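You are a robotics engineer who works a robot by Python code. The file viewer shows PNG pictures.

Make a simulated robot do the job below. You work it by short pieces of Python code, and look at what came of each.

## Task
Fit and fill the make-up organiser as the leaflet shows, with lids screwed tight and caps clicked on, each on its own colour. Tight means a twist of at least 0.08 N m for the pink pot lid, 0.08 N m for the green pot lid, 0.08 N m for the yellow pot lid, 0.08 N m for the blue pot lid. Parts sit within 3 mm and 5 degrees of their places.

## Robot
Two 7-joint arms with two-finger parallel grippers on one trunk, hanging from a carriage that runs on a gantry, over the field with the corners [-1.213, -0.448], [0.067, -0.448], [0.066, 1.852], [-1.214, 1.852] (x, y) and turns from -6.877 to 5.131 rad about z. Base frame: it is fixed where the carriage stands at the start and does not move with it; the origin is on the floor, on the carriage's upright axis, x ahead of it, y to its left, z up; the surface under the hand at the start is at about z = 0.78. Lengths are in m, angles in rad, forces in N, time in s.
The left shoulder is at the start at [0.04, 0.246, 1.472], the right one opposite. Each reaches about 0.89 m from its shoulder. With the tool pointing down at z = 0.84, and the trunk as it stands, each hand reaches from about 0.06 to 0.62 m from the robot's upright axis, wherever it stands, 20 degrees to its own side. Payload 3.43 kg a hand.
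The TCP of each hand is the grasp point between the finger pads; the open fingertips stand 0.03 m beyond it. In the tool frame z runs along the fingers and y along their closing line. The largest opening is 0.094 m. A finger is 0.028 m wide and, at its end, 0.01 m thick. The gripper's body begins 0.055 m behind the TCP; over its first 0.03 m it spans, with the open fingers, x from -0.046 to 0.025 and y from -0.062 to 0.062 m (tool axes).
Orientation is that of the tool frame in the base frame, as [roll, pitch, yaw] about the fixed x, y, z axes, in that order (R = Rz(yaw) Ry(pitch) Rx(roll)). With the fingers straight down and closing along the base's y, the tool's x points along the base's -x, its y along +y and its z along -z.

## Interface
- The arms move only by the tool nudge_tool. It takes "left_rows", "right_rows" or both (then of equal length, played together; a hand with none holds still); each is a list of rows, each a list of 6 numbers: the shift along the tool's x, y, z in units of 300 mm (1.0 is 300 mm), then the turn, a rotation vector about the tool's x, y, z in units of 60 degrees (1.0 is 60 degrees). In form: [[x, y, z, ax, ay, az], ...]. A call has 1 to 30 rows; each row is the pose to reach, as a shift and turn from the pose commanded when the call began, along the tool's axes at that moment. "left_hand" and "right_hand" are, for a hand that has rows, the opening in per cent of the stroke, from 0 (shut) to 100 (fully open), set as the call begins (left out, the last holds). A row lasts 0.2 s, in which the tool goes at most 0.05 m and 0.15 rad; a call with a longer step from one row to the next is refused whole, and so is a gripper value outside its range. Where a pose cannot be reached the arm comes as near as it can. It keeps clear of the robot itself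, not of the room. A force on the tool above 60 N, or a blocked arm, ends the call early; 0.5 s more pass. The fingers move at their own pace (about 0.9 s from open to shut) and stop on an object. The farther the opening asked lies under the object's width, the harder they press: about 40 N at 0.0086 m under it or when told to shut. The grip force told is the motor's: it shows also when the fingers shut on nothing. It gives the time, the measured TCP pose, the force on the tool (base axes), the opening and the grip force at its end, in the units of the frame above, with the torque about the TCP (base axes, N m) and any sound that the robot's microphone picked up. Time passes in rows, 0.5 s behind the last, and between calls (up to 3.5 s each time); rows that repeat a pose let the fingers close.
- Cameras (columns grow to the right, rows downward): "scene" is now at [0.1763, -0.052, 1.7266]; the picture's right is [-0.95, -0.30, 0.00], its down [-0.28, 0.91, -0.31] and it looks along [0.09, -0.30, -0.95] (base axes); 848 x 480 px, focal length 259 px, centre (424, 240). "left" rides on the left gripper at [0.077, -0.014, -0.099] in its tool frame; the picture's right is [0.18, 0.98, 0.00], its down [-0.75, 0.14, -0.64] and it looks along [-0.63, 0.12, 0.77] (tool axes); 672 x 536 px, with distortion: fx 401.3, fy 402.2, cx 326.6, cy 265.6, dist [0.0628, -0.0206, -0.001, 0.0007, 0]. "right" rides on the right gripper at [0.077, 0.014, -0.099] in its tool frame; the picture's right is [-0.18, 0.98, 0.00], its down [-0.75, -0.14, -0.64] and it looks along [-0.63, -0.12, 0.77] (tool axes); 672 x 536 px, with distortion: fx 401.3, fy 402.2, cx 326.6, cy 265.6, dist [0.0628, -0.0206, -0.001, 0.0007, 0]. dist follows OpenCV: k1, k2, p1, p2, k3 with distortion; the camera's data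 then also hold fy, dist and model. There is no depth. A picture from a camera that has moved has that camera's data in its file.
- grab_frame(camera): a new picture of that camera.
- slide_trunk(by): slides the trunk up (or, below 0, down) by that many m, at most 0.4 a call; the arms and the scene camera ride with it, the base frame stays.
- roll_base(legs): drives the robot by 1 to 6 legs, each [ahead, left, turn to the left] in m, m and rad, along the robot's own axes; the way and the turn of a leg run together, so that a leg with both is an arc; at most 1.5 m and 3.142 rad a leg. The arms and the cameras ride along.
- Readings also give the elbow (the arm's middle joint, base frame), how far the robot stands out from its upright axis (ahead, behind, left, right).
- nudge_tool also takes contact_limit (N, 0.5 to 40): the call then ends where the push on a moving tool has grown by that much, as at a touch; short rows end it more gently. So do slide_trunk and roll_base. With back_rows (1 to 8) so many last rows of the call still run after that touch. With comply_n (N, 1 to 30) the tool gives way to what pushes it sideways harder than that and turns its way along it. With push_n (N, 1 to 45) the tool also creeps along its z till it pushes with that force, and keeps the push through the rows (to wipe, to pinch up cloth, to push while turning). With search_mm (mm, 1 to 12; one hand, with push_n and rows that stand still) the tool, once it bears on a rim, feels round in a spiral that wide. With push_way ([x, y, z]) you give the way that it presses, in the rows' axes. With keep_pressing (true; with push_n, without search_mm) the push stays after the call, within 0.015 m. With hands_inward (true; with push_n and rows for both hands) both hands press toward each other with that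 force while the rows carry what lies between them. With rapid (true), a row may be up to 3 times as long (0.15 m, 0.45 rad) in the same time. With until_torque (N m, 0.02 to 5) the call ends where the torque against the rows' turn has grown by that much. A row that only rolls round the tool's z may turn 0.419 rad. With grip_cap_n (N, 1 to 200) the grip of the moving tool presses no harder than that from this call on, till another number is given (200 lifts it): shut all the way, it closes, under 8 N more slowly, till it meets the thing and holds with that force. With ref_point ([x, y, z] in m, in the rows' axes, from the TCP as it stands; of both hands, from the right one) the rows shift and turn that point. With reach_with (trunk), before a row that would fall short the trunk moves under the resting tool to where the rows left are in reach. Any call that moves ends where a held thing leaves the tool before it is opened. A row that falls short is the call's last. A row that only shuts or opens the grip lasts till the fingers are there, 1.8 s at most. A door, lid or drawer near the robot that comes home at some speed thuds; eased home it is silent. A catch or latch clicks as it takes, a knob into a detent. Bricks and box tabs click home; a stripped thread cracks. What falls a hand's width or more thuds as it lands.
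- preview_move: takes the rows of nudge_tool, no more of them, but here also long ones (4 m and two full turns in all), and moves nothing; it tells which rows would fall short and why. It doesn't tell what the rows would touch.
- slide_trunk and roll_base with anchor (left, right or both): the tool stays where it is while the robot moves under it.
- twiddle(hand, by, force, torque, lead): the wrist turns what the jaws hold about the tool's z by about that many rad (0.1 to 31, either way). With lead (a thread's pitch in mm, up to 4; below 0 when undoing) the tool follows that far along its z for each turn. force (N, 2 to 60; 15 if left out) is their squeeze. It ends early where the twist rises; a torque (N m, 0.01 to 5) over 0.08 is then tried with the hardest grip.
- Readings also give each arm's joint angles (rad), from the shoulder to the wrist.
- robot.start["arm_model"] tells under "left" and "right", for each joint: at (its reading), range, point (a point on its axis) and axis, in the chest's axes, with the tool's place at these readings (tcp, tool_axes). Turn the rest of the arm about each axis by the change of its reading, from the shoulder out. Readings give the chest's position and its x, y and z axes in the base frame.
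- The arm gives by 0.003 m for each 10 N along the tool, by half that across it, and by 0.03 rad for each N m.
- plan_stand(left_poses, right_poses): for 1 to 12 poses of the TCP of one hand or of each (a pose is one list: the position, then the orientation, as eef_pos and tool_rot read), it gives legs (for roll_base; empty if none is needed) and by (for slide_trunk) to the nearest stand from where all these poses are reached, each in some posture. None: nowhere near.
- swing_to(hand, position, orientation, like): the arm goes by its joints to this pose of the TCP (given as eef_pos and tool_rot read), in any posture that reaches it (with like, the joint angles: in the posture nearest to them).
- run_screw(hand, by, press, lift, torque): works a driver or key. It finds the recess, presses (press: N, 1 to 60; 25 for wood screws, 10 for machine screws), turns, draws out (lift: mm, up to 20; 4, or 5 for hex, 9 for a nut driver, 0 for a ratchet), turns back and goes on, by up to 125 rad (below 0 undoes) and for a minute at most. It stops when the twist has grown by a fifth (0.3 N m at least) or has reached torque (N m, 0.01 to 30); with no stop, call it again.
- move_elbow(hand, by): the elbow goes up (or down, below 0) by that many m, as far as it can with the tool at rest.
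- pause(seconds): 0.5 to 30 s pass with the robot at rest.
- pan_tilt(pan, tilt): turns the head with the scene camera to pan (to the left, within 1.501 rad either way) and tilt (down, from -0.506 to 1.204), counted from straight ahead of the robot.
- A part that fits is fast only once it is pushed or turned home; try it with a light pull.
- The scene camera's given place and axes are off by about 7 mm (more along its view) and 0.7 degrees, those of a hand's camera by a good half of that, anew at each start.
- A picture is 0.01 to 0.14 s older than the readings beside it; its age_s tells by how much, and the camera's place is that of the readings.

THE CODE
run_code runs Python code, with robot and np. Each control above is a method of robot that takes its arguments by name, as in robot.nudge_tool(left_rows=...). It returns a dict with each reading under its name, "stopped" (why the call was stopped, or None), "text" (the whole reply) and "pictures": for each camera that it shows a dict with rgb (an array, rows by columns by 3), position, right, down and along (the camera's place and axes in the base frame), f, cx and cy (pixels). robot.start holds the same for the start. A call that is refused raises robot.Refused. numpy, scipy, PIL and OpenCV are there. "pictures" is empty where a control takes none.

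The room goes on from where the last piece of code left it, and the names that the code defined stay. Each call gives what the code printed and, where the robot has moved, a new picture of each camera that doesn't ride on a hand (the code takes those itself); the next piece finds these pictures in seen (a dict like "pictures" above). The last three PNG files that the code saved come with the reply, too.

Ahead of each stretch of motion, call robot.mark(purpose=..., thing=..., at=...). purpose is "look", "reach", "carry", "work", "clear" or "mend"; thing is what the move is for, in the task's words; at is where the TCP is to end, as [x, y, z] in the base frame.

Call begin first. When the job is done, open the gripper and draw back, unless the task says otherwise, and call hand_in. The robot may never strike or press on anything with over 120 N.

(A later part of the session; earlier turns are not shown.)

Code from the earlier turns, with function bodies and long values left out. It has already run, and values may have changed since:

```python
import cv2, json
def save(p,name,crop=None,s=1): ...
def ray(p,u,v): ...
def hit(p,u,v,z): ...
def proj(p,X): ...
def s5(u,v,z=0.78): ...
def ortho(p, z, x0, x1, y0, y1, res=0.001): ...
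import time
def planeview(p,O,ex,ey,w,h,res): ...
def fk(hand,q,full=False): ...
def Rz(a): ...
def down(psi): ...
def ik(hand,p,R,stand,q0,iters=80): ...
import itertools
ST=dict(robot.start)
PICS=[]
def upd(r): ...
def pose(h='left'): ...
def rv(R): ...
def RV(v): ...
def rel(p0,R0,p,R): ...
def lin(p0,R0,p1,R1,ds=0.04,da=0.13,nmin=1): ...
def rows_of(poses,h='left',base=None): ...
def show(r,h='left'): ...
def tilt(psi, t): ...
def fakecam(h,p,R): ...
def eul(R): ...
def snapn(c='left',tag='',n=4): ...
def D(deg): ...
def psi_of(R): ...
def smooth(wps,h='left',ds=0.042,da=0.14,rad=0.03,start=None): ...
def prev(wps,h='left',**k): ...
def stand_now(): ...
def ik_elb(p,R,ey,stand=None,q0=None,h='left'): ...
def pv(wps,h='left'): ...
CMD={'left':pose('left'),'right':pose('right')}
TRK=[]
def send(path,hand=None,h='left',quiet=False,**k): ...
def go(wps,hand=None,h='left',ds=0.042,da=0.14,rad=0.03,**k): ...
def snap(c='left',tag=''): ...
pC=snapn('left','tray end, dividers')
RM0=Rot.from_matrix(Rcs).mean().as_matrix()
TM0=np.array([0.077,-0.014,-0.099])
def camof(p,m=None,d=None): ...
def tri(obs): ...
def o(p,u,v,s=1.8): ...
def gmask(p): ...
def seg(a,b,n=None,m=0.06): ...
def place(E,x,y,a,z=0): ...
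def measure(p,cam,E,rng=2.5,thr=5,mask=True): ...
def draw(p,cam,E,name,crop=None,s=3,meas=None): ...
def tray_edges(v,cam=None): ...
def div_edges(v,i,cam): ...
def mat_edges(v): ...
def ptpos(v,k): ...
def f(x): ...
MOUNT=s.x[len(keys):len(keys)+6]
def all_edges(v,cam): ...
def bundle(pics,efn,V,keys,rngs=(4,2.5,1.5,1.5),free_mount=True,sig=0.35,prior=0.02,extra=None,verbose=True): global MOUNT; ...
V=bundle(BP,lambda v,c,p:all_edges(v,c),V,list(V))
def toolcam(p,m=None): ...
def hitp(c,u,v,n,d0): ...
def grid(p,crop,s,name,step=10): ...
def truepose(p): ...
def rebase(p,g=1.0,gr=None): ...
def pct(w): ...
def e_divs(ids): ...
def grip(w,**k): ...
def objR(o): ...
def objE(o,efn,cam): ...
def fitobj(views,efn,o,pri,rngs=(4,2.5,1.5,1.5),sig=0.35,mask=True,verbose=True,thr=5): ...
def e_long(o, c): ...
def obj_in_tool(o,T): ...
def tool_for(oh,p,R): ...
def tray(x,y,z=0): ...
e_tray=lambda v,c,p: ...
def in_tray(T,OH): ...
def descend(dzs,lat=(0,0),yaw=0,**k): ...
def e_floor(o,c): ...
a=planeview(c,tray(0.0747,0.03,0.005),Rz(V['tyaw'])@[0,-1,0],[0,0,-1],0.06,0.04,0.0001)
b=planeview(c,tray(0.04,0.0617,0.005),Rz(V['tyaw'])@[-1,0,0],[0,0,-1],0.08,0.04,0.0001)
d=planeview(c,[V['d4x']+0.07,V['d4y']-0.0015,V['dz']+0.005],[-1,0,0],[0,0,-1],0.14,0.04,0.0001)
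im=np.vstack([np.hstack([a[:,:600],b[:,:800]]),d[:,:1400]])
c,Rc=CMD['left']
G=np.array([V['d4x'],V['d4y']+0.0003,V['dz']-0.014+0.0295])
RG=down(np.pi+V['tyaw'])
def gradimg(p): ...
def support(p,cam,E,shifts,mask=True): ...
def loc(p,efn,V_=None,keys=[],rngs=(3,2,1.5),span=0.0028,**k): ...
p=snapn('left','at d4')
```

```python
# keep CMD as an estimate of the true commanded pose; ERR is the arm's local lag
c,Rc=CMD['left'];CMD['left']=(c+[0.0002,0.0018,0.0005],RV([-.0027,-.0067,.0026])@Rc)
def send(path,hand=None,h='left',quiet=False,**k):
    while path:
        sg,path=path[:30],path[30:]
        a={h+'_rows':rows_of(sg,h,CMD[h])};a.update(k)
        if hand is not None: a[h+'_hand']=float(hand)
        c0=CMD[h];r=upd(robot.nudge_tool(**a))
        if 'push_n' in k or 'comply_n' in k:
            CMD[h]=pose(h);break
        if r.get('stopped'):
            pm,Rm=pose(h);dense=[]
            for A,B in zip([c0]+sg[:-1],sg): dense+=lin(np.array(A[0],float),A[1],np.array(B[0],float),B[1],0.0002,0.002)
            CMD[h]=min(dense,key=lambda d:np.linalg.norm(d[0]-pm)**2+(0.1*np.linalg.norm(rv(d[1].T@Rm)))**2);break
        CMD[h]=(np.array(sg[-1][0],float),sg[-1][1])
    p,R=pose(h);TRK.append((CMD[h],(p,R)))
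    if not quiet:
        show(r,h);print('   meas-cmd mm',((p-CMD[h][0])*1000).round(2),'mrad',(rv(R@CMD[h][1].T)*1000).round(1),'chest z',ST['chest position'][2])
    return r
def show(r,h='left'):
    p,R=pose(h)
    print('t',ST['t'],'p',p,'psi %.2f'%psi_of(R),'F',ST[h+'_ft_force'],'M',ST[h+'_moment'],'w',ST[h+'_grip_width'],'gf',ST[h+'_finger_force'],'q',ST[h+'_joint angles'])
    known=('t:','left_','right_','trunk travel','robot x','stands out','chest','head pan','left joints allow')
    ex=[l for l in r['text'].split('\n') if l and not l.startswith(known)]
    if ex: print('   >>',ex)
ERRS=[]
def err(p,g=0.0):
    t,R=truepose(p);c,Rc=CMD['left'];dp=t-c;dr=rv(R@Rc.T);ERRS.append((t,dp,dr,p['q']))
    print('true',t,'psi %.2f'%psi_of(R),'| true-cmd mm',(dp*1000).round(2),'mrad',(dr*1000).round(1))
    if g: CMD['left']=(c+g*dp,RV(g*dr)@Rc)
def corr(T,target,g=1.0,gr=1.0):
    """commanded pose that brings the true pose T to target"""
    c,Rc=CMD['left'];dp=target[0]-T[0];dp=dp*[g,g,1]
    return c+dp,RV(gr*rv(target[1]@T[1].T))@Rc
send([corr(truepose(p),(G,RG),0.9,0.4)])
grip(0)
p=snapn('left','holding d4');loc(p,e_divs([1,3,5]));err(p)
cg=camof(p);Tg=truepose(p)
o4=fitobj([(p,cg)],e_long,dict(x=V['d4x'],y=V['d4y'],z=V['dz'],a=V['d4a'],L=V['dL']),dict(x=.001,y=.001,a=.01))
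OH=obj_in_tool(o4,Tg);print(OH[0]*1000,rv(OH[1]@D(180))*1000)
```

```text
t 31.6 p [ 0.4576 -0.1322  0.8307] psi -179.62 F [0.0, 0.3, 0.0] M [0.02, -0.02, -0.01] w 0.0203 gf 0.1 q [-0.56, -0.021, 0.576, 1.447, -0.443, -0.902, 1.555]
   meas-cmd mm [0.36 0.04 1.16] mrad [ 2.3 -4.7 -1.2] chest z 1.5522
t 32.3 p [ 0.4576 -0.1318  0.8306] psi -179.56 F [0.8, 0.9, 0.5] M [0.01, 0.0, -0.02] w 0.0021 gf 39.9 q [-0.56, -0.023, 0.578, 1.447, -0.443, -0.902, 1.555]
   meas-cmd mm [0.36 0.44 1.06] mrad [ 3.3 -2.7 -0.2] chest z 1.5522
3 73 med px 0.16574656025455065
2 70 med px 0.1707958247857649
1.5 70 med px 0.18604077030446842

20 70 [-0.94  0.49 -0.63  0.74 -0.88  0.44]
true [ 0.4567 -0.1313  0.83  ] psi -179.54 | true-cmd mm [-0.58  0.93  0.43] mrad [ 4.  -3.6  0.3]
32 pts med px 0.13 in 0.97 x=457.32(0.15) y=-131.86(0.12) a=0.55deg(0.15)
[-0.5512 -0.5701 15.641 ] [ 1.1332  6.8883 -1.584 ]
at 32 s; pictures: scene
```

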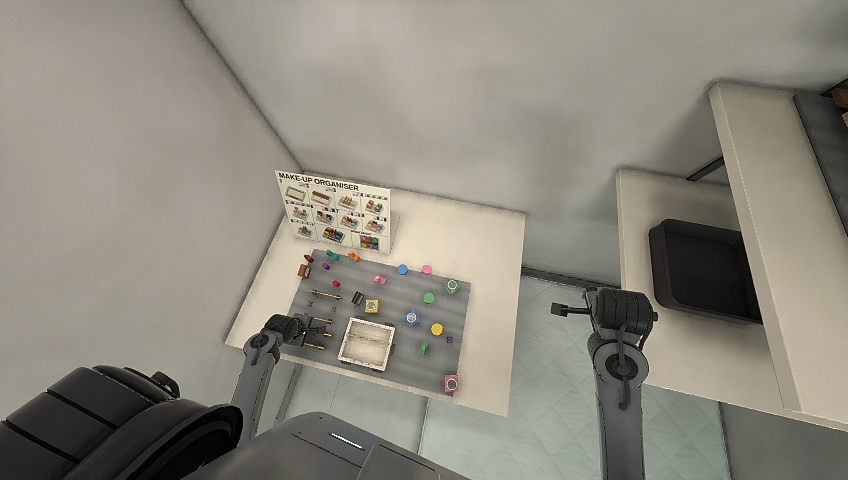

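```python
Ht,HR=tool_for(OH,tray(0,V['gy'],0.028+0.004),Rz(V['tyaw']))
c,Rc=CMD['left']
robot.mark(purpose='carry',thing='second long divider',at=(Ht-[0,0,0.026]).tolist())
go([(c+[0,0,0.05],Rc),(Ht+[0,0,0.018],HR),(Ht,HR)],ds=0.025,rad=0.012)
p=snapn('left','hover d4');loc(p,e_tray);err(p);Th=truepose(p)
o4b=fitobj([(p,cg)],e_long,o4,dict(x=.001,y=.001,a=.01))
q,Rq=in_tray(Th,OH);print(q*1000,rv(Rq)*1000)
for s in(1,-1): print((q+Rq@[s*.0775,0,-.028])*1000)
t_=tray(0,-V['gy'],0.006);L1=fitobj([(p,camof(p))],e_long,dict(x=t_[0],y=t_[1],z=t_[2],a=V['tyaw'],L=V['dL']),dict(x=.001,y=.001,a=.01,z=.001));print('L1 off',(np.array([L1['x'],L1['y'],L1['z']])-t_)*1000)
draw(p,camof(p),np.vstack([tray_edges(V),objE(L1,e_long,camof(p))]),'a.png',(50,0,672,380),2,p['meas']);
```

```text
t 35.2 p [ 0.2476 -0.1231  0.8658] psi -179.45 F [0.2, -0.8, -0.7] M [-0.01, 0.0, -0.02] w 0.002 gf 40.1 q [-0.726, -0.079, -0.084, 1.712, 0.223, -0.981, 1.536]
   meas-cmd mm [0.45 0.65 1.46] mrad [-0.7  0.9  6.3] chest z 1.5521
3 114 med px 0.15398030866404291
2 114 med px 0.14597986265001164
1.5 114 med px 0.14354412503028002

21 114 [-1.6  -1.54 -0.46  0.09 -1.26 -1.08]
true [ 0.246  -0.1246  0.8653] psi -179.51 | true-cmd mm [-1.14 -0.89  1.  ] mrad [-0.7 -0.4  5.2]
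34 pts med px 0.19 in 0.88 x=456.79(0.22) y=-131.79(0.13) a=0.74deg(0.16)
[-1.1363 12.1536 33.0038] [-0.6525 -0.3762  5.2069]
[76.3733 12.5389  5.0329]
[-78.6246  11.7318   4.9748]
74 pts med px 0.21 in 0.93 x=248.37(0.26) y=-150.63(0.06) a=0.41deg(0.05) z=822.38(0.54)
L1 off [ 0.4338 -0.2423 -0.3225]
at 35 s; pictures: scene, a.png
```

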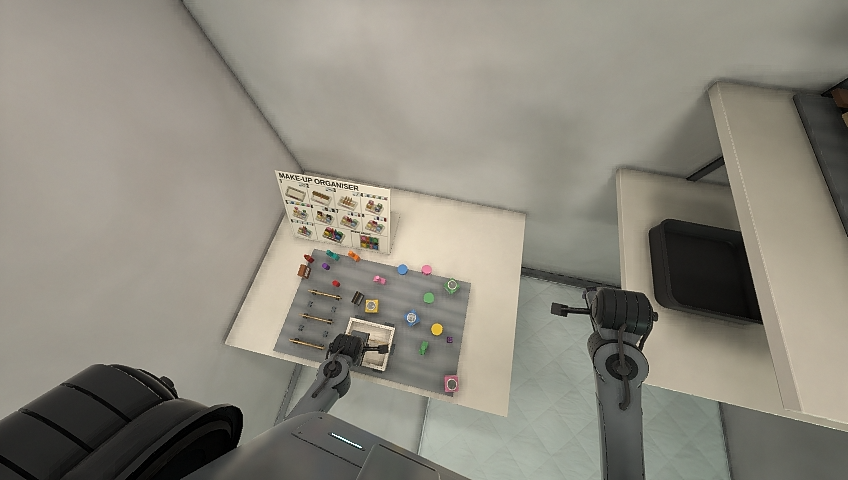

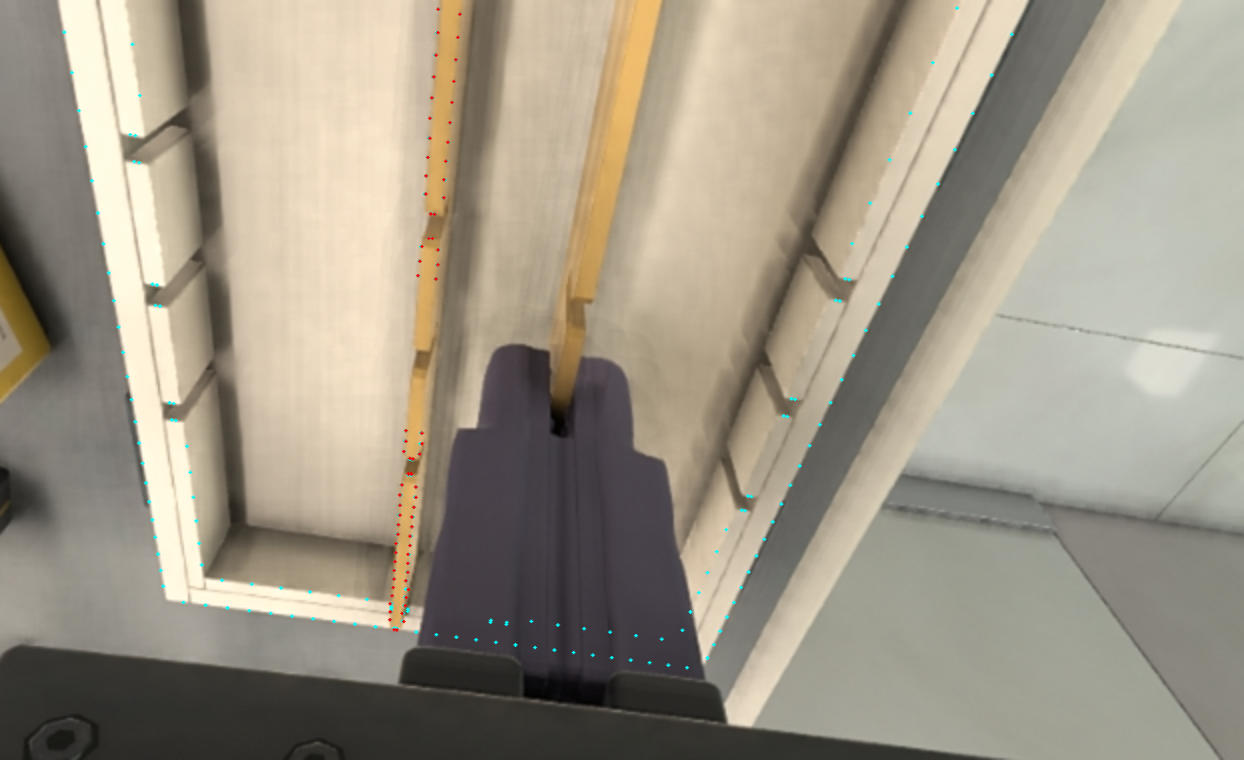

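```python
def e_long(o,c):
    h=o['L']/2;t=0.00157;g=0.026;w=0.0021;L=[]
    for s in(1,-1):
        for s2 in(1,-1):
            L+=[seg((s2*(g+w+.001),s*t,0),(s2*h,s*t,0),16),seg((s2*0.004,s*t,0),(s2*(g-w-.001),s*t,0),6,.1),seg((s2*g+s*w,-t,-.001),(s2*g+s*w,t,-.001),3,.3)]
        L+=[seg((s*h,-t,0),(s*h,t,0),3,.3),seg((s*w,-t,-.001),(s*w,t,-.001),3,.3)]
    return np.vstack(L)
def inhand_mask(p):
    q=dict(p);m=gmask(p).copy();m[180:]=True;q['mask']=m;return q
for pp in (PICS[20],p):
    o4b=fitobj([(inhand_mask(pp),cg)],e_long,o4,dict(x=.001,y=.001,a=.01))
L1=fitobj([(p,camof(p))],e_long,L1,dict(x=.001,y=.001,a=.01,z=.001));print('L1 off',(np.array([L1['x'],L1['y'],L1['z']])-t_)*1000)
save(np.hstack([draw(pp,cg,objE(o4b,e_long,cg),None,(310,110,380,200),10) for pp in (PICS[20],p)]),'a.png')
_=loc(p,lambda v,c,p:np.vstack([tray_edges(v),mat_edges(v)]),keys=['ty']);loc(p,e_tray,verbose=False)
print(camof(p)['position'],p['position'])
```

```text
32 pts med px 0.16 in 0.97 x=457.75(0.12) y=-131.81(0.15) a=0.61deg(0.17)
31 pts med px 0.18 in 0.97 x=457.15(0.12) y=-131.82(0.18) a=0.72deg(0.20)
97 pts med px 0.17 in 0.96 x=248.74(0.18) y=-150.63(0.04) a=0.43deg(0.05) z=822.50(0.31)
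L1 off [ 0.8106 -0.2372 -0.1995]
3 132 med px 0.1386409538534216
2 133 med px 0.14394811070095975
1.5 133 med px 0.1531798581262736
ty=-137.40(0.12)
21 133 [-1.59 -1.58 -0.48 -0.07 -1.38 -0.95]
[ 0.1686 -0.1394  0.9636] [ 0.1691 -0.1402  0.9659]
at 35 s; pictures: a.png
```

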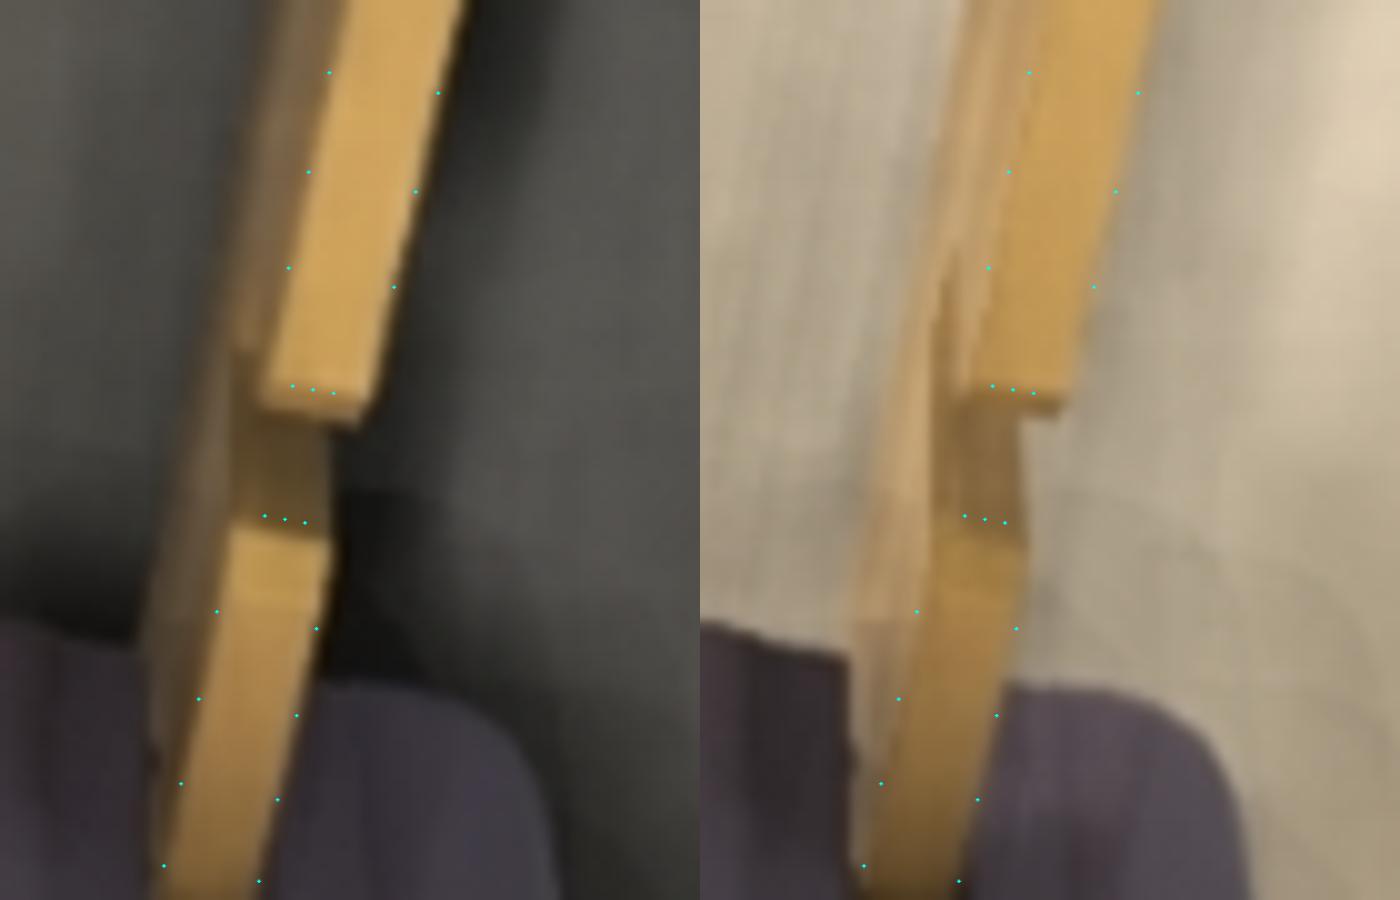

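```python
SD=np.array([.001]*3+[.0013]*3)
o4['x']=0.45775;o4['a']=np.radians(0.62);OH=obj_in_tool(o4,Tg)
def check(OH,ends,efn=None,tag=''):
    global p,Th
    p=snapn('left',tag);loc(p,efn or e_tray,verbose=False);err(p);Th=truepose(p)
    q,Rq=in_tray(Th,OH);print('obj in tray mm',(q*1000).round(2),'mrad',(rv(Rq)*1000).round(1),' n',len(p['meas']))
    for e in ends: print('    ',((q+Rq@e)*1000).round(2))
    return q,Rq
LE=[[.0775,0,-.028],[-.0775,0,-.028]]
tgt=tool_for(OH,tray(0.0004,V['gy'],0.028+0.0015),Rz(V['tyaw']))
send([corr(Th,tgt,1.0,0.65)])
check(OH,LE);
```

```text
t 35.7 p [ 0.2485 -0.1227  0.8614] psi 179.85 F [0.7, -0.3, 0.4] M [-0.02, 0.0, -0.01] w 0.002 gf 40.0 q [-0.721, -0.077, -0.079, 1.7, 0.213, -0.972, 1.534]
   meas-cmd mm [0.24 0.16 0.56] mrad [-2.2 -2.4 -1.7] chest z 1.5521
true [ 0.2473 -0.1242  0.862 ] psi 179.92 | true-cmd mm [-0.97 -1.29  1.19] mrad [-2.1 -2.7 -0.5]
obj in tray mm [ 0.6  12.61 29.69] mrad [-1.7 -2.5 -3.4]  n 110
     [78.17 12.3   1.88]
     [-76.83  12.83   1.5 ]
at 36 s; pictures: scene
```

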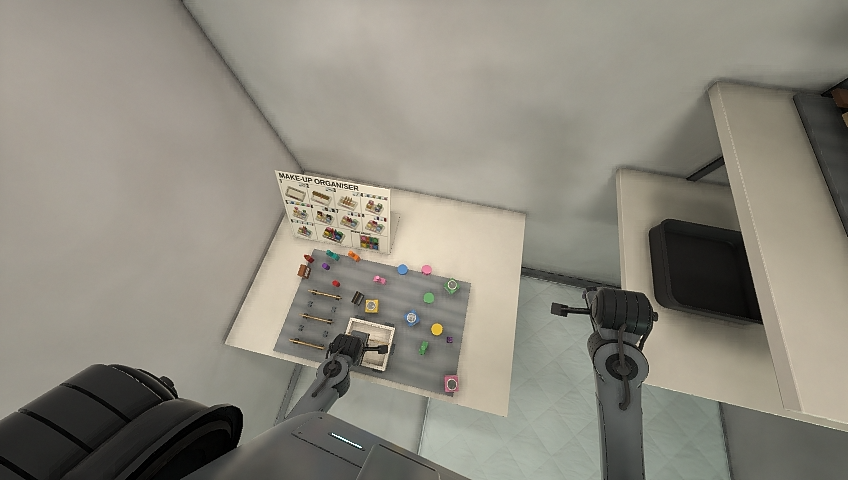

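```python
r=descend([0.5,1.5,2.5,3.5,4.5,8,12,16,19,21,22.5,23.5,24.5,25.5,26.5],lat=(-0.0003,0.0007),yaw=0.002,contact_limit=6)
check(OH,LE);save(p,'a.png',None,1.5)
```

```text
t 39.0 p [ 0.2476 -0.1238  0.8395] psi 179.85 F [-0.3, 0.1, 0.5] M [0.01, -0.01, 0.03] w 0.002 gf 39.5 q [-0.679, -0.089, -0.056, 1.604, 0.188, -0.918, 1.541]
   >> ["stopped in row 14 (left hand): the force on the tool changed by as much as was asked; the commanded pose now lies on the row's line, as far along as the tool got"]
   meas-cmd mm [-0.36 -1.64  0.04] mrad [-2.2 -2.4 -3.7] chest z 1.552
true [ 0.2472 -0.1234  0.8385] psi 179.94 | true-cmd mm [-0.74 -1.26 -0.99] mrad [-1.9 -2.7 -2.2]
obj in tray mm [ 0.54 13.35  6.14] mrad [-1.5 -2.4 -3.2]  n 89
     [ 78.11  13.06 -21.67]
     [-76.89  13.55 -22.05]
at 39 s; pictures: scene, a.png
```

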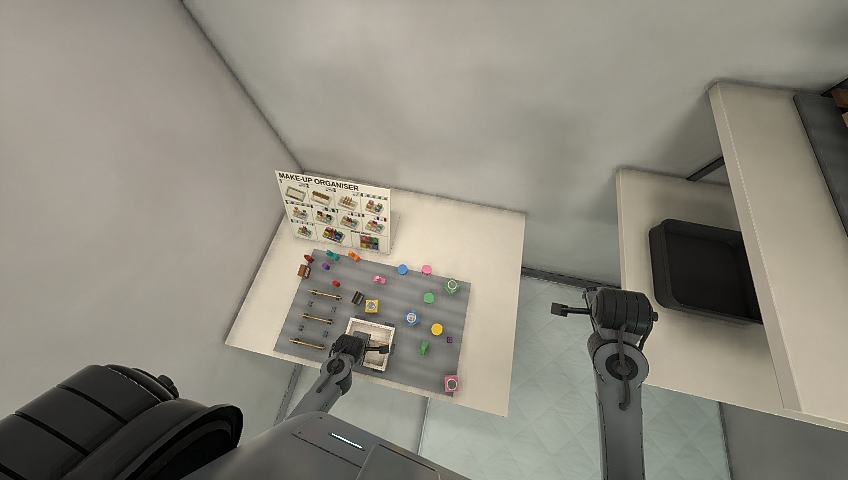

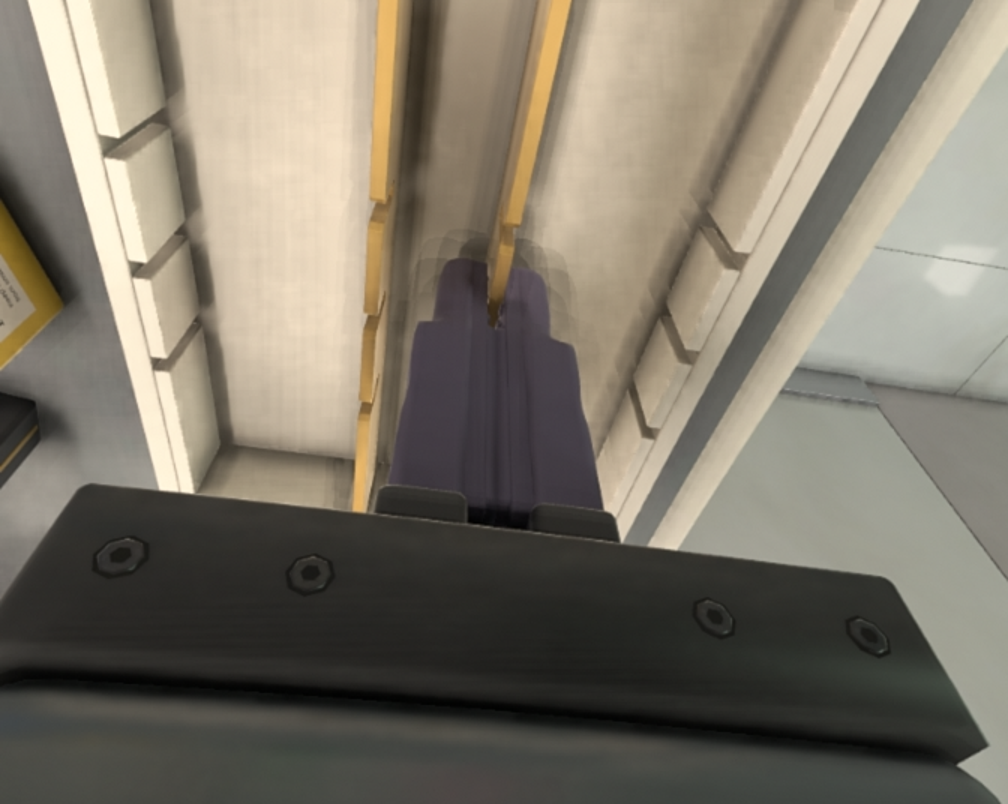

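```python
def e_short(o,c):
    h=o['L']/2;t=0.00157;L=[]
    for s in(1,-1): L+=[seg((-h,s*t,0),(h,s*t,0),60,.012),seg((s*h,-t,0),(s*h,t,0),4,.25)]
    return np.vstack(L)
def holders_free(ids): return lambda v,c,p:np.vstack([objE(dict(x=v[f'd{i}x'],y=v[f'd{i}y'],z=v['dz'],a=v[f'd{i}a'],L=v['dS']),e_short,c) for i in ids]+[mat_edges(v)])
def Gshort(i): return np.array([V[f'd{i}x']-0.033,V[f'd{i}y']+0.0004,V['dz']-0.0135+0.0295]),down(np.pi+V['tyaw'])
c,Rc=CMD['left'];CMD['left']=(c+[-.0003,-.0004,0.0],Rc);c,Rc=CMD['left']
robot.mark(purpose='clear',thing='second long divider',at=(c+[0,0,0.03]).tolist())
grip(0.016,quiet=True)
G,RG=Gshort(5)
robot.mark(purpose='reach',thing='short divider',at=G.tolist())
go([(c+[0,0,0.035],Rc),(G+[0,0,0.04],RG),(G+[0,0,0.004],RG)],ds=0.03,rad=0.015)
p=snapn('left','at d5');loc(p,holders_free([1,3,5]));err(p);print(G)
draw(p,camof(p),holders_free([1,3,5])(V,camof(p),p),'b.png',(0,0,672,380),2,p['meas']);
```

```text
t 41.9 p [ 0.4247 -0.0867  0.834 ] psi -179.56 F [0.2, 0.9, -1.2] M [0.0, 0.0, 0.0] w 0.016 gf 0.0 q [-0.696, -0.047, 0.483, 1.527, -0.407, -0.831, 1.613]
   meas-cmd mm [ 0.66 -0.92 -0.33] mrad [-3.6 -0.   2.7] chest z 1.5523
3 173 med px 0.13518707890641762
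2 173 med px 0.13041870782065548
1.5 173 med px 0.1386172832471863

24 173 [-0.41  0.87 -0.48  0.82  0.6   0.19]
true [ 0.4243 -0.0858  0.8335] psi -179.55 | true-cmd mm [ 0.25 -0.05 -0.82] mrad [-2.8  0.6  2.9]
[ 0.424  -0.0858  0.8303]
at 42 s; pictures: scene, b.png
```

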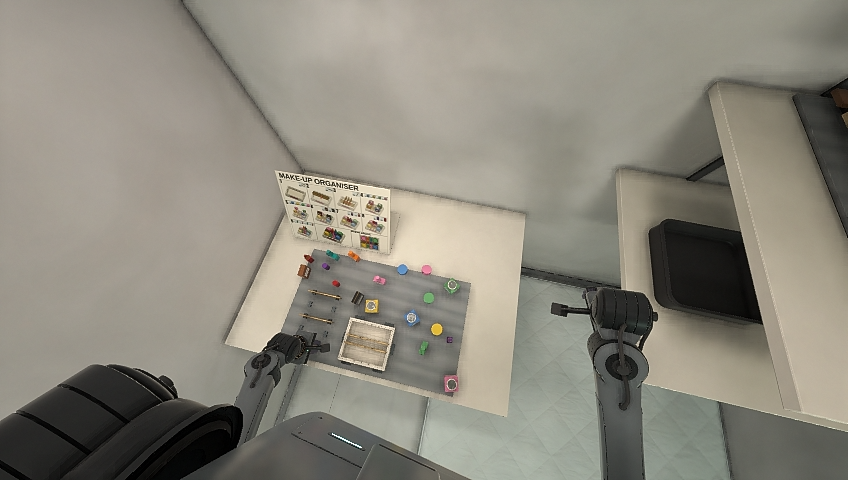

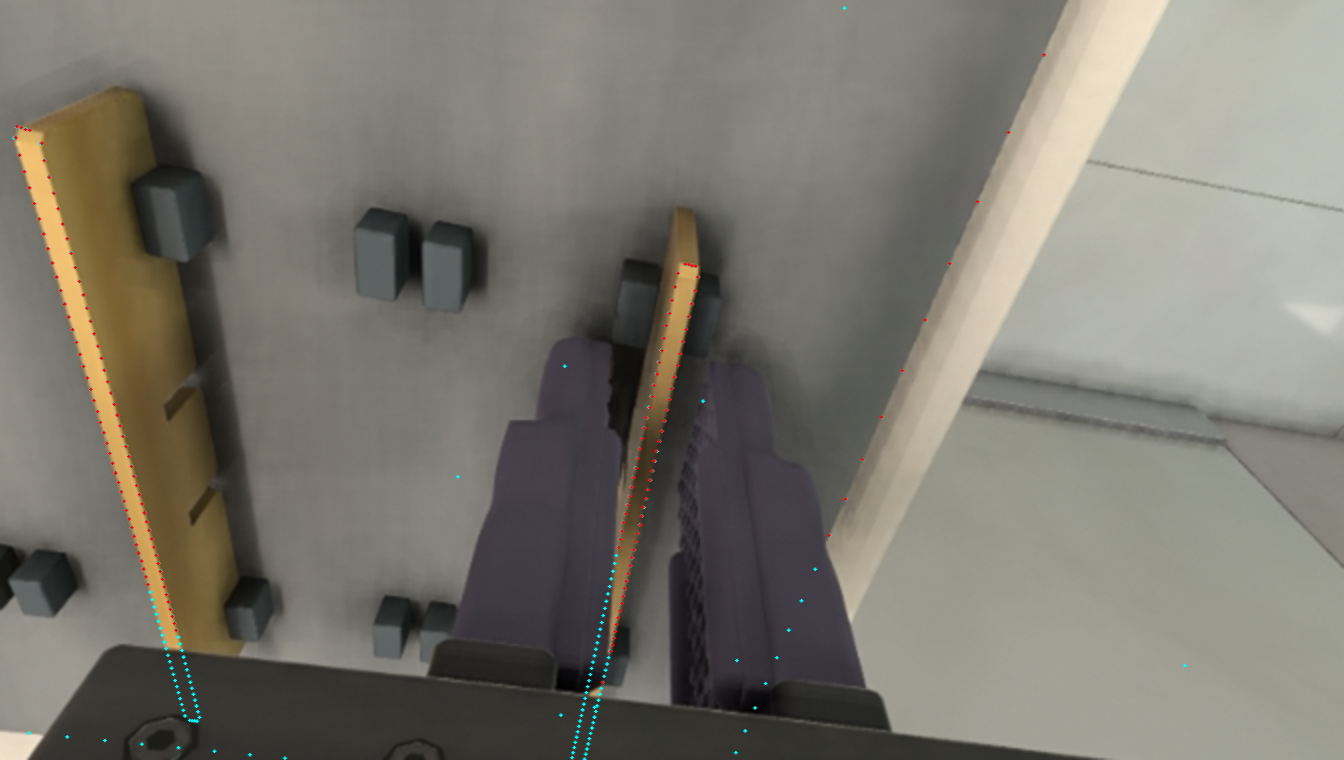

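```python
def pick_short(i,others):
    global p,cg,Tg,OH,osh
    G,RG=Gshort(i)
    send([corr(truepose(p),(G,RG),0.9,0.5)],quiet=True)
    grip(0)
    p=snapn('left',f'holding d{i}')
    if others: loc(p,holders_free(others),verbose=False)
    else: p['d']=np.r_[G-p['tcp'],0,0,0]
    err(p);cg=camof(p);Tg=truepose(p)
    osh=fitobj([(inhand_mask(p),cg)],e_short,dict(x=V[f'd{i}x'],y=Tg[0][1]-0.0005,z=V['dz'],a=np.radians(psi_of(Tg[1])+180)%(2*np.pi)+0.003,L=V['dS']),dict(x=.002,y=.001,a=.0005))
    OH=obj_in_tool(osh,Tg);print(OH[0]*1000,rv(OH[1]@D(180))*1000)
    draw(p,cg,objE(osh,e_short,cg),'a.png',(280,80,400,220),6)
pick_short(5,[1,3])
```

```text
t 43.1 p [ 0.4244 -0.0854  0.8298] psi -179.62 F [0.2, 0.2, 0.3] M [0.01, 0.0, 0.01] w 0.0019 gf 40.3 q [-0.691, -0.045, 0.476, 1.513, -0.394, -0.824, 1.606]
   meas-cmd mm [ 0.58  0.34 -1.35] mrad [-5.  -1.7  3.1] chest z 1.5523
true [ 0.4236 -0.0856  0.8298] psi -179.57 | true-cmd mm [-0.23  0.17 -1.3 ] mrad [-5.1 -1.4  4.1]
15 pts med px 0.08 in 1.00 x=456.92(0.10) y=-85.83(0.07) a=0.61deg(0.03)
[-33.2987  -0.4588  15.5689] [-3.7328  1.6584 -3.0041]
at 43 s; pictures: scene, a.png
```

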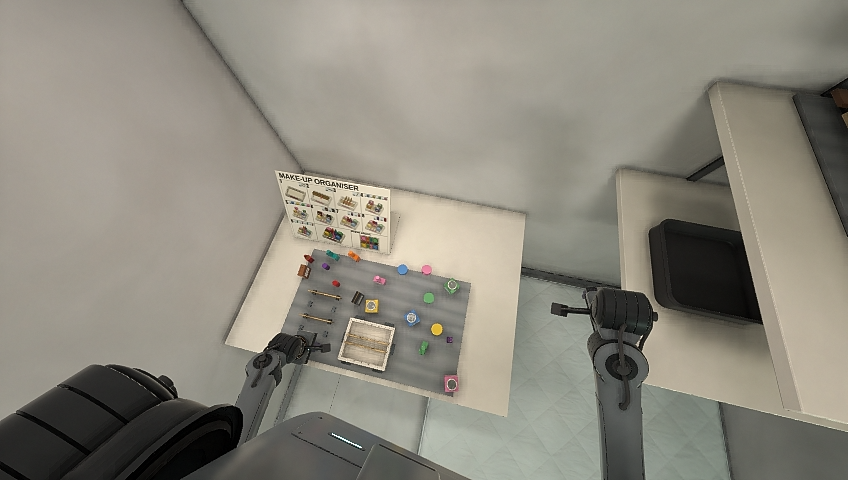

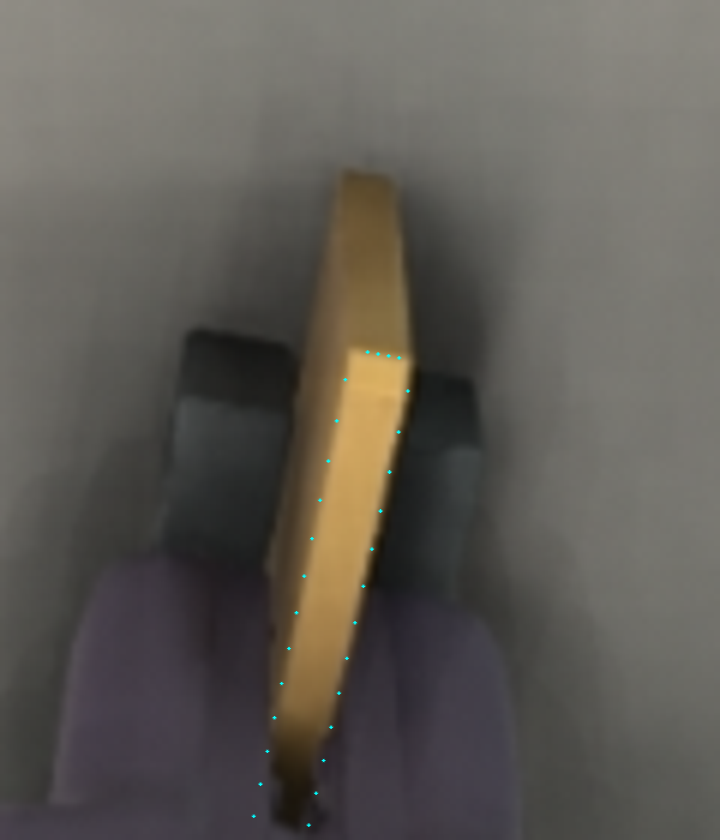

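```python
def e_short(o,c):
    h=o['L']/2;t=0.00157;L=[]
    for s in(1,-1): L+=[seg((-h,s*t,0),(h,s*t,0),60,.02),seg((s*h,-t,-.001),(s*h,t,-.001),4,.25)]
    return np.vstack(L)
V['dS']=0.1297;V['dL']=0.1557
for i in range(1,6): V[f'd{i}x']+=0.00055
osh['L']=V['dS'];osh=fitobj([(inhand_mask(p),cg)],e_short,osh,dict(x=.002,y=.001))
def fix_roll(OH):
    w=rv(OH[1]@D(180));w[0]=0;return OH[0],RV(w)@D(180).T
OH=fix_roll(obj_in_tool(osh,Tg));print(OH[0]*1000,rv(OH[1]@D(180))*1000)
RS=Rz(V['tyaw']-np.pi/2)
def carry_short(gx):
    Ht,HR=tool_for(OH,tray(gx,0,0.006+0.028+0.003),RS);print(Ht,psi_of(HR))
    c,Rc=CMD['left']
    robot.mark(purpose='carry',thing='short divider',at=(Ht-[0,0,0.031]).tolist())
    go([(c+[0,0,0.052],Rc),(Ht+[0,0,0.014],HR),(Ht,HR)],ds=0.03,rad=0.012)
def in_tray(T,OH,Rn=np.eye(3)):
    t,R=T;pw=t+R@OH[0];Rw=R@OH[1];Rt=Rz(V['tyaw'])
    return Rt.T@(pw-tray(0,0)),Rt.T@Rw
def check(OH,ends,efn=None,tag='',a0=0):
    global p,Th
    p=snapn('left',tag);loc(p,efn or e_tray,verbose=False);err(p);Th=truepose(p)
    q,Rq=in_tray(Th,OH);print('obj in tray mm',(q*1000).round(2),'mrad',(rv(Rq@Rz(-a0))*1000).round(1),' n',len(p['meas']))
    for e in ends: print('    ',((q+Rq@e)*1000).round(2))
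    return q,Rq
SE=[[.0648,0,-.028],[-.0648,0,-.028]]
carry_short(V['gx']+0.0002)
check(OH,SE,a0=-np.pi/2)
draw(p,camof(p),tray_edges(V),'a.png',(0,0,672,380),2,p['meas']);
```

```text
14 pts med px 0.09 in 1.00 x=457.67(0.10) y=-85.81(0.06)
[-34.0546  -0.4421  15.5701] [ 0.      1.6584 -3.0041]
[ 0.2745 -0.1031  0.8692] 90.1081191661629
t 46.5 p [ 0.2756 -0.1032  0.8675] psi 90.30 F [0.0, 0.3, 0.4] M [0.02, 0.01, 0.01] w 0.0021 gf 40.9 q [-0.695, 0.419, -0.384, 1.744, -0.079, -0.949, 0.761]
   meas-cmd mm [ 1.11 -0.06 -1.72] mrad [-1.3 -3.6  3.3] chest z 1.5528
true [ 0.2781 -0.1016  0.8676] psi 90.24 | true-cmd mm [ 3.58  1.55 -1.65] mrad [-1.5 -3.7  2.3]
obj in tray mm [29.97  1.5  35.4 ] mrad [-1.5 -3.7  2.3]  n 140
     [ 30.22 -63.34   7.49]
     [29.92 66.26  7.3 ]
at 47 s; pictures: scene, a.png
```

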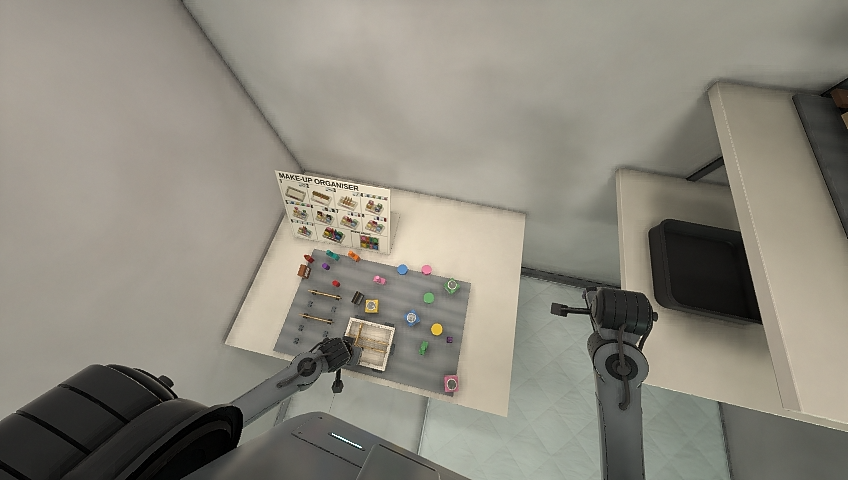

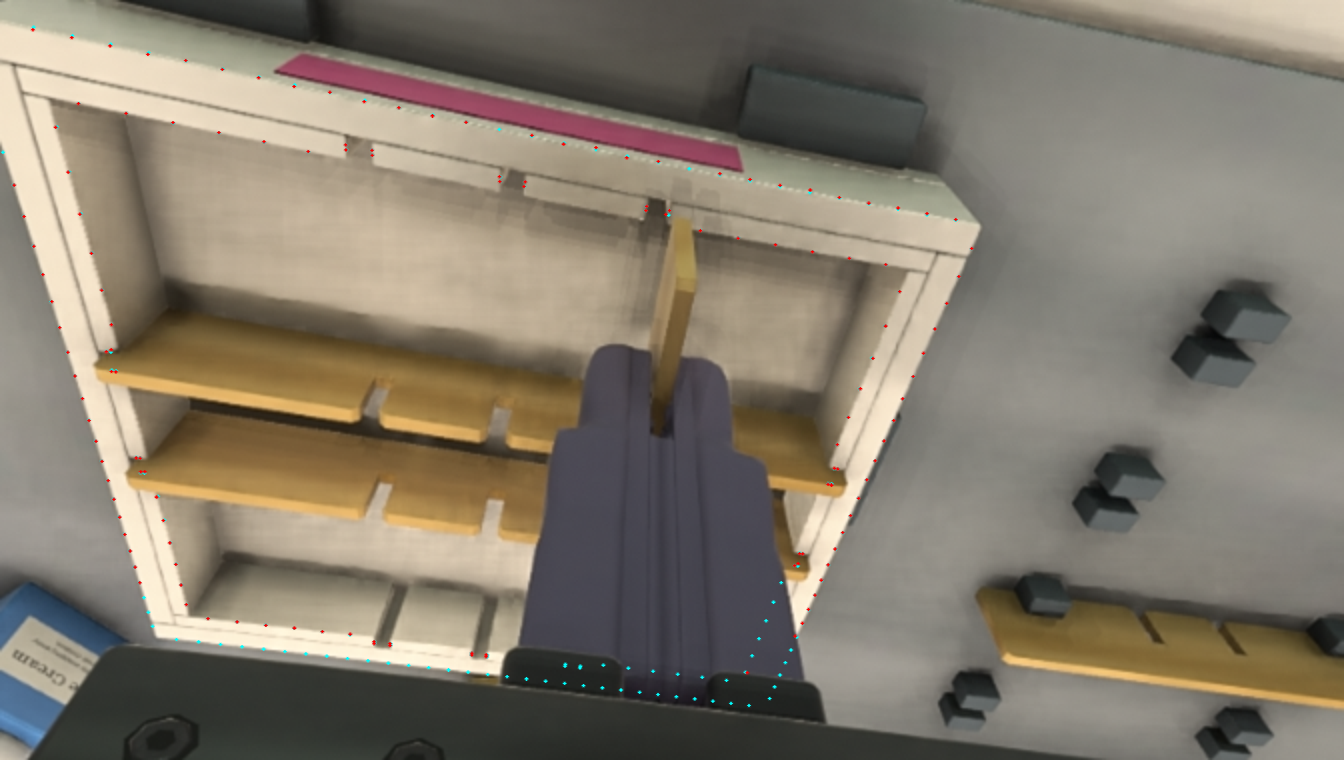

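```python
LP=[q for q in PICS if q['cam']=='left']
offs=np.array([q['R'].T@(q['position']-q['tcp']) for q in LP]);OFFG=offs.mean(0);print(OFFG,offs.std(0))
for q in LP:
    if 'd' in q: print(q['id'],q['tag'],round(psi_of(q['R'])),'vis-read',(q['d'][:3]*1000).round(1),'camgiven-read',((q['position']-q['R']@OFFG-q['tcp'])*1000).round(1),'cmd-read',((q['cmd'][0]-q['tcp'])*1000).round(1) if 'cmd' in q else '')
```

```text
[ 0.0768 -0.0147 -0.101 ] [0.0009 0.0011 0.0009]
1 start -180 vis-read [-0.3  0.3  0.8] camgiven-read [0.3 0.2 0.5] cmd-read 
6 after turn 82 vis-read [-0.1 -0.   0. ] camgiven-read [ 2.3  0.4 -0. ] cmd-read 
7 after trunk 82 vis-read [ 0.1 -0.1  0. ] camgiven-read [ 2.3 -0.1 -0.6] cmd-read 
8 tray psi135 135 vis-read [-0.1  0.2 -0.6] camgiven-read [ 0.1 -0.7 -0.7] cmd-read [-2.1  0.7 -1. ]
9 tray psi180 -180 vis-read [ 0.2 -0.  -0.4] camgiven-read [1.7 0.3 0.2] cmd-read [0.  1.4 0. ]
10 tray end, dividers 180 vis-read [ 1.1 -0.1  0.6] camgiven-read [2.  0.5 0.9] cmd-read [0.9 0.3 0.4]
11 dividers 180 vis-read [-1.  -0.3 -0.5] camgiven-read [-1.9 -0.9  2. ] cmd-read [-1.7 -0.1  0.8]
12 at d2 -180 vis-read [-0.9 -0.4 -0.6] camgiven-read [-0.7  0.2  0.9] cmd-read [-2.  -0.4 -1.1]
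13 holding d2 -180 vis-read [-0.9 -0.4 -0.4] camgiven-read [-0.7  0.2  0.9] cmd-read [-1.8 -0.7 -1. ]
14 hover d2 -180 vis-read [-0.5 -0.7  0.5] camgiven-read [-0.1  1.   0.7] cmd-read [ 0.  -0.5  0.4]
15 hover d2 b 180 vis-read [ 0.6 -0.2 -0.7] camgiven-read [ 0.6 -0.5 -1.5] cmd-read [ 1.1 -0.1 -1. ]
16 d2 in 180 vis-read [-0.8 -1.5 -0. ] camgiven-read [ 0.3 -0.8 -1. ] cmd-read [0. 0. 0.]
17 d2 in 180 vis-read [-0.3 -0.8 -0.4] camgiven-read [-0.2 -0.8 -0.2] cmd-read [0. 0. 0.]
18 at d4 -180 vis-read [-0.8 -0.2  1.9] camgiven-read [-0.2  0.3 -0.7] cmd-read [-0.6 -1.7 -2.6]
19 at d4 -180 vis-read [-0.4  1.6 -1.8] camgiven-read [-0.2  0.3 -0.7] cmd-read [-0.6 -1.7 -2.6]
20 holding d4 -180 vis-read [-0.9  0.5 -0.6] camgiven-read [-0.5  0.   0. ] cmd-read [-0.4 -0.4 -1.1]
21 hover d4 -179 vis-read [-1.6 -1.5 -0.5] camgiven-read [-1.2 -1.6 -0.5] cmd-read [-0.5 -0.7 -1.5]
22  180 vis-read [-1.2 -1.5  0.6] camgiven-read [-0.4 -2.6  0.3] cmd-read [-0.2 -0.2 -0.6]
23  180 vis-read [-0.4  0.4 -1. ] camgiven-read [ 0.7  0.6 -2.3] cmd-read [ 0.4  1.6 -0. ]
24 at d5 -180 vis-read [-0.4  0.9 -0.5] camgiven-read [ 1.8 -0.4  0.5] cmd-read [-0.7  0.9  0.3]
25 holding d5 -180 vis-read [-0.8 -0.2  0. ] camgiven-read [-0.9 -0.8  0.5] cmd-read [-0.6 -0.3  1.3]
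26  90 vis-read [2.5 1.6 0.1] camgiven-read [0.6 0.4 0.8] cmd-read [-1.1  0.1  1.7]
at 47 s; pictures: none, as the robot has not moved
```

```python
for q in LP:
    if 'tcp_read' not in q:
        q['tcp_read']=q['tcp'].copy();q['R_read']=q['R'].copy()
def fuse(q):
    Rc=np.stack([q['right'],q['down'],q['along']],1);u_,_,w_=np.linalg.svd(Rc);R2=u_@w_@RM0.T
    q['R']=RV(0.5*rv(R2@q['R_read'].T))@q['R_read']
    q['tcp']=0.55*q['tcp_read']+0.45*(q['position']-q['R']@OFFG)
for q in LP:
    T=truepose(q) if 'd' in q else None
    fuse(q)
    if T: q['d']=np.r_[T[0]-q['tcp'],rv(T[1]@q['R'].T)]
def snap(c='left',tag=''):
    p=robot.grab_frame(camera=c)['pictures'][c]
    p['cam']=c;p['tag']=tag
    if c!='scene':
        p['tcp'],p['R']=pose(c);p['grip']=ST[c+'_grip_width'];p['cmd']=CMD[c];p['q']=ST[c+'_joint angles']
        if c=='left': p['tcp_read'],p['R_read']=p['tcp'].copy(),p['R'].copy();fuse(p)
    PICS.append(p);p['id']=len(PICS)-1
    return p
def tray_edges(v,cam=None,grooves=(1,1)):
    a,b,z=v['ta'],v['tb'],v['tz'];ai,bi=a-v['tw'],b-v['tw'];gx,gy,gw=v['gx'],v['gy'],v['gw']/2;ag,bg=ai+0.004,bi+0.004
    L=[]
    for s in(1,-1):
        L+=[seg((-a,s*b,z),(a,s*b,z),30,.03),seg((s*a,-b,z),(s*a,b,z),26,.03)]
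        for s2 in(1,-1):
            L+=[seg((s2*(gx+.004),s*bi,z),(s2*ai,s*bi,z),6,.1),seg((s*ai,s2*(gy+.004),z),(s*ai,s2*bi,z),6,.1)]
            if grooves[0]:
                for g in(-gx,0,gx): L.append(seg((g+s2*gw,s*bi,z),(g+s2*gw,s*bg,z),2,.4))
            if grooves[1]:
                for g in(-gy,gy): L.append(seg((s*ai,g+s2*gw,z),(s*ag,g+s2*gw,z),2,.4))
    return place(np.vstack(L),v['tx'],v['ty'],v['tyaw'])
def div_edges(v,i,cam):
    long_=i in(2,4);h=(v['dL'] if long_ else v['dS'])/2;t=v['dt']/2;z=v['dz'];L=[]
    for s in(1,-1):
        for s2 in (1,-1): L.append(seg((s2*0.031,s*t,z),(s2*h,s*t,z),8))
        L.append(seg((s*h,-t,z-.001),(s*h,t,z-.001),2,.4))
    return place(np.vstack(L),v[f'd{i}x'],v[f'd{i}y'],v[f'd{i}a'])
def e_all(v,c,p):
    i=p['id'];ids=[1,2,3,4,5] if i<=12 else [1,3,4,5] if i<=19 else [1,3,5] if i<=24 else [1,3]
    L=[mat_edges(v)]+[div_edges(v,k,c) for k in ids]
    if i not in(12,19,24,6,7): L.append(tray_edges(v,None,(1,i<16)))
    return np.vstack(L)
def fingerprior(v,m):
    # held dividers read y=-0.57mm at 0.016 depth with the old mount; finger middle read x=-1.7mm
    X=np.array([0.02,-0.00055,0.016]);Xc=(RV(MOLD[3:])@RM0).T@(X-TM0-MOLD[:3]);Xn=RV(m[3:])@RM0@Xc+TM0+m[:3]
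    return [Xn[1]/0.00012,(Xn[0]-0.02-0.0017)/0.0007,(Xn[2]-0.016)/0.0007]
MOLD=MOUNT.copy();SD=np.array([.0006]*3+[.0011]*3)
BP=[PICS[i] for i in(1,6,7,8,9,10,11,12,14,17,19,21,24,26)]
t0=time.time();Vold=dict(V)
V=bundle(BP,e_all,V,list(V),rngs=(2,1.5),extra=fingerprior);print(time.time()-t0)
```

```text
2 1975 med px 0.10312871092595435
1.5 1972 med px 0.09910553301003051
tx=246.32(0.37) ty=-136.61(0.22) tyaw=1.50(1.44) tz=817.48(0.75) ta=84.41(0.12) tb=71.41(0.10) tw=9.81(0.03) gx=26.00(0.05) gy=13.02(0.08) gw=4.23(0.05) dL=155.60(0.39) dS=129.57(0.32) dt=3.07(0.03) dz=815.53(0.74) mx=245.79(0.39) my=-236.78(0.29) myaw=0.84(1.45) mz=787.05(0.76) ma=330.84(0.49) mb=200.18(0.29) d1x=456.37(0.55) d1y=-266.56(0.37) d1a=2.00(1.69) d2x=456.32(0.52) d2y=-221.52(0.33) d2a=0.91(1.65) d3x=456.21(0.49) d3y=-176.46(0.31) d3a=0.77(1.63) d4x=456.26(0.49) d4y=-131.36(0.31) d4a=1.03(1.65) d5x=456.12(0.46) d5y=-86.29(0.32) d5a=0.78(1.98)
mount [ 2.11  0.72  0.2   1.5  -0.69  1.8 ] [0.38 0.16 0.68 0.6  0.62 1.42]
1 188 [ 0.01  0.09  0.81 -0.29 -0.29 -0.45]
6 43 [-0.03  0.08 -0.03  0.07 -0.02 -0.23]
7 48 [ 0.03  0.22 -0.08  0.3  -0.05  0.01]
8 273 [-0.3   0.1  -0.64 -0.67  0.25  0.83]
9 290 [ 0.3   0.2  -0.28  0.28 -0.03 -0.14]
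10 185 [ 0.66 -0.12  0.54 -0.02 -0.22  0.24]
11 194 [-0.11 -0.01 -0.64  0.08  0.13 -0.21]
12 99 [-0.44 -0.79 -0.06 -0.33  0.63 -0.36]
14 136 [ 0.13 -0.67  0.57 -0.03 -0.01 -0.15]
17 106 [ 0.41  0.    0.17  0.49 -0.24  0.47]
19 79 [ 0.15  1.   -0.63  0.2   0.01  0.65]
21 130 [-0.47 -0.47  0.07  0.22 -0.25 -0.4 ]
24 48 [-0.58  0.51  0.11  0.09  0.06  0.17]
26 153 [ 0.24 -0.15  0.11  0.1   0.13 -0.5 ]
19.19796633720398
at 47 s; pictures: none, as the robot has not moved
```

```python
def inhand_short(p,i,others):
    global cg,Tg,OH,osh
    if others: loc(p,holders_free(others),verbose=False)
    cg=camof(p);Tg=truepose(p)
    osh=fitobj([(inhand_mask(p),cg)],e_short,dict(x=V[f'd{i}x'],y=Tg[0][1],z=V['dz'],a=(np.radians(psi_of(Tg[1]))%(2*np.pi))-np.pi,L=V['dS']),dict(x=.002,y=.001,a=.0003))
    OH=fix_roll(obj_in_tool(osh,Tg));print('in hand',OH[0]*1000,rv(OH[1]@D(180))*1000)
inhand_short(PICS[25],5,[1,3])
e_tray=lambda v,c,p:tray_edges(v,None,(1,0))
p=PICS[26];loc(p,e_tray,verbose=False);err(p);Th=truepose(p)
RS=Rz(V['tyaw']-np.pi/2)
q,Rq=in_tray(Th,OH);print(q*1000,rv(Rq@Rz(np.pi/2))*1000)
LD={}
for s in(1,-1):
    t_=tray(0,s*V['gy'],0.006);LD[s]=fitobj([(p,camof(p))],e_long,dict(x=t_[0],y=t_[1],z=t_[2],a=V['tyaw'],L=V['dL']),dict(x=.001,y=.001,a=.01,z=.0002));print('long off',(np.array([LD[s]['x'],LD[s]['y'],LD[s]['z']])-t_)*1000)
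tgt=tool_for(OH,tray(V['gx']+0.0002,0,0.006+0.028+0.001),RS)
send([corr(Th,tgt,1.0,0.65)])
check(OH,SE,a0=-np.pi/2);
```

```text
14 pts med px 0.09 in 1.00 x=455.97(0.10) y=-86.01(0.07) a=0.45deg(0.02)
in hand [-31.738   -0.1059  15.1484] [ 0.      1.8677 -0.004 ]
true [ 0.2761 -0.1032  0.868 ] psi 90.27 | true-cmd mm [ 1.64 -0.07 -1.24] mrad [-1.4 -4.2  2.9]
[29.9219  1.5692 35.4409] [-1.202  -4.1881  3.3079]
74 pts med px 0.10 in 0.96 x=246.96(0.09) y=-123.46(0.14) a=0.05deg(0.06) z=823.42(0.19)
long off [ 0.6618  0.1253 -0.0579]
69 pts med px 0.14 in 0.83 x=247.24(0.15) y=-150.02(0.18) a=0.12deg(0.09) z=823.42(0.19)
long off [ 0.9033 -0.3895 -0.0595]
t 47.1 p [ 0.2702 -0.1044  0.8678] psi 90.30 F [-0.3, 0.1, -0.3] M [0.03, -0.02, -0.02] w 0.0021 gf 40.0 q [-0.688, 0.415, -0.393, 1.742, -0.068, -0.955, 0.757]
   meas-cmd mm [-0.74  0.33 -1.01] mrad [-2.1 -6.3  5.5] chest z 1.5528
true [ 0.272  -0.1041  0.8681] psi 90.31 | true-cmd mm [ 1.01  0.59 -0.74] mrad [-2.6 -6.7  5.6]
obj in tray mm [25.76  0.64 35.55] mrad [-1.7 -4.   3.9]  n 142
     [ 26.12 -64.21   7.66]
     [25.62 65.39  7.45]
at 47 s; pictures: scene
```

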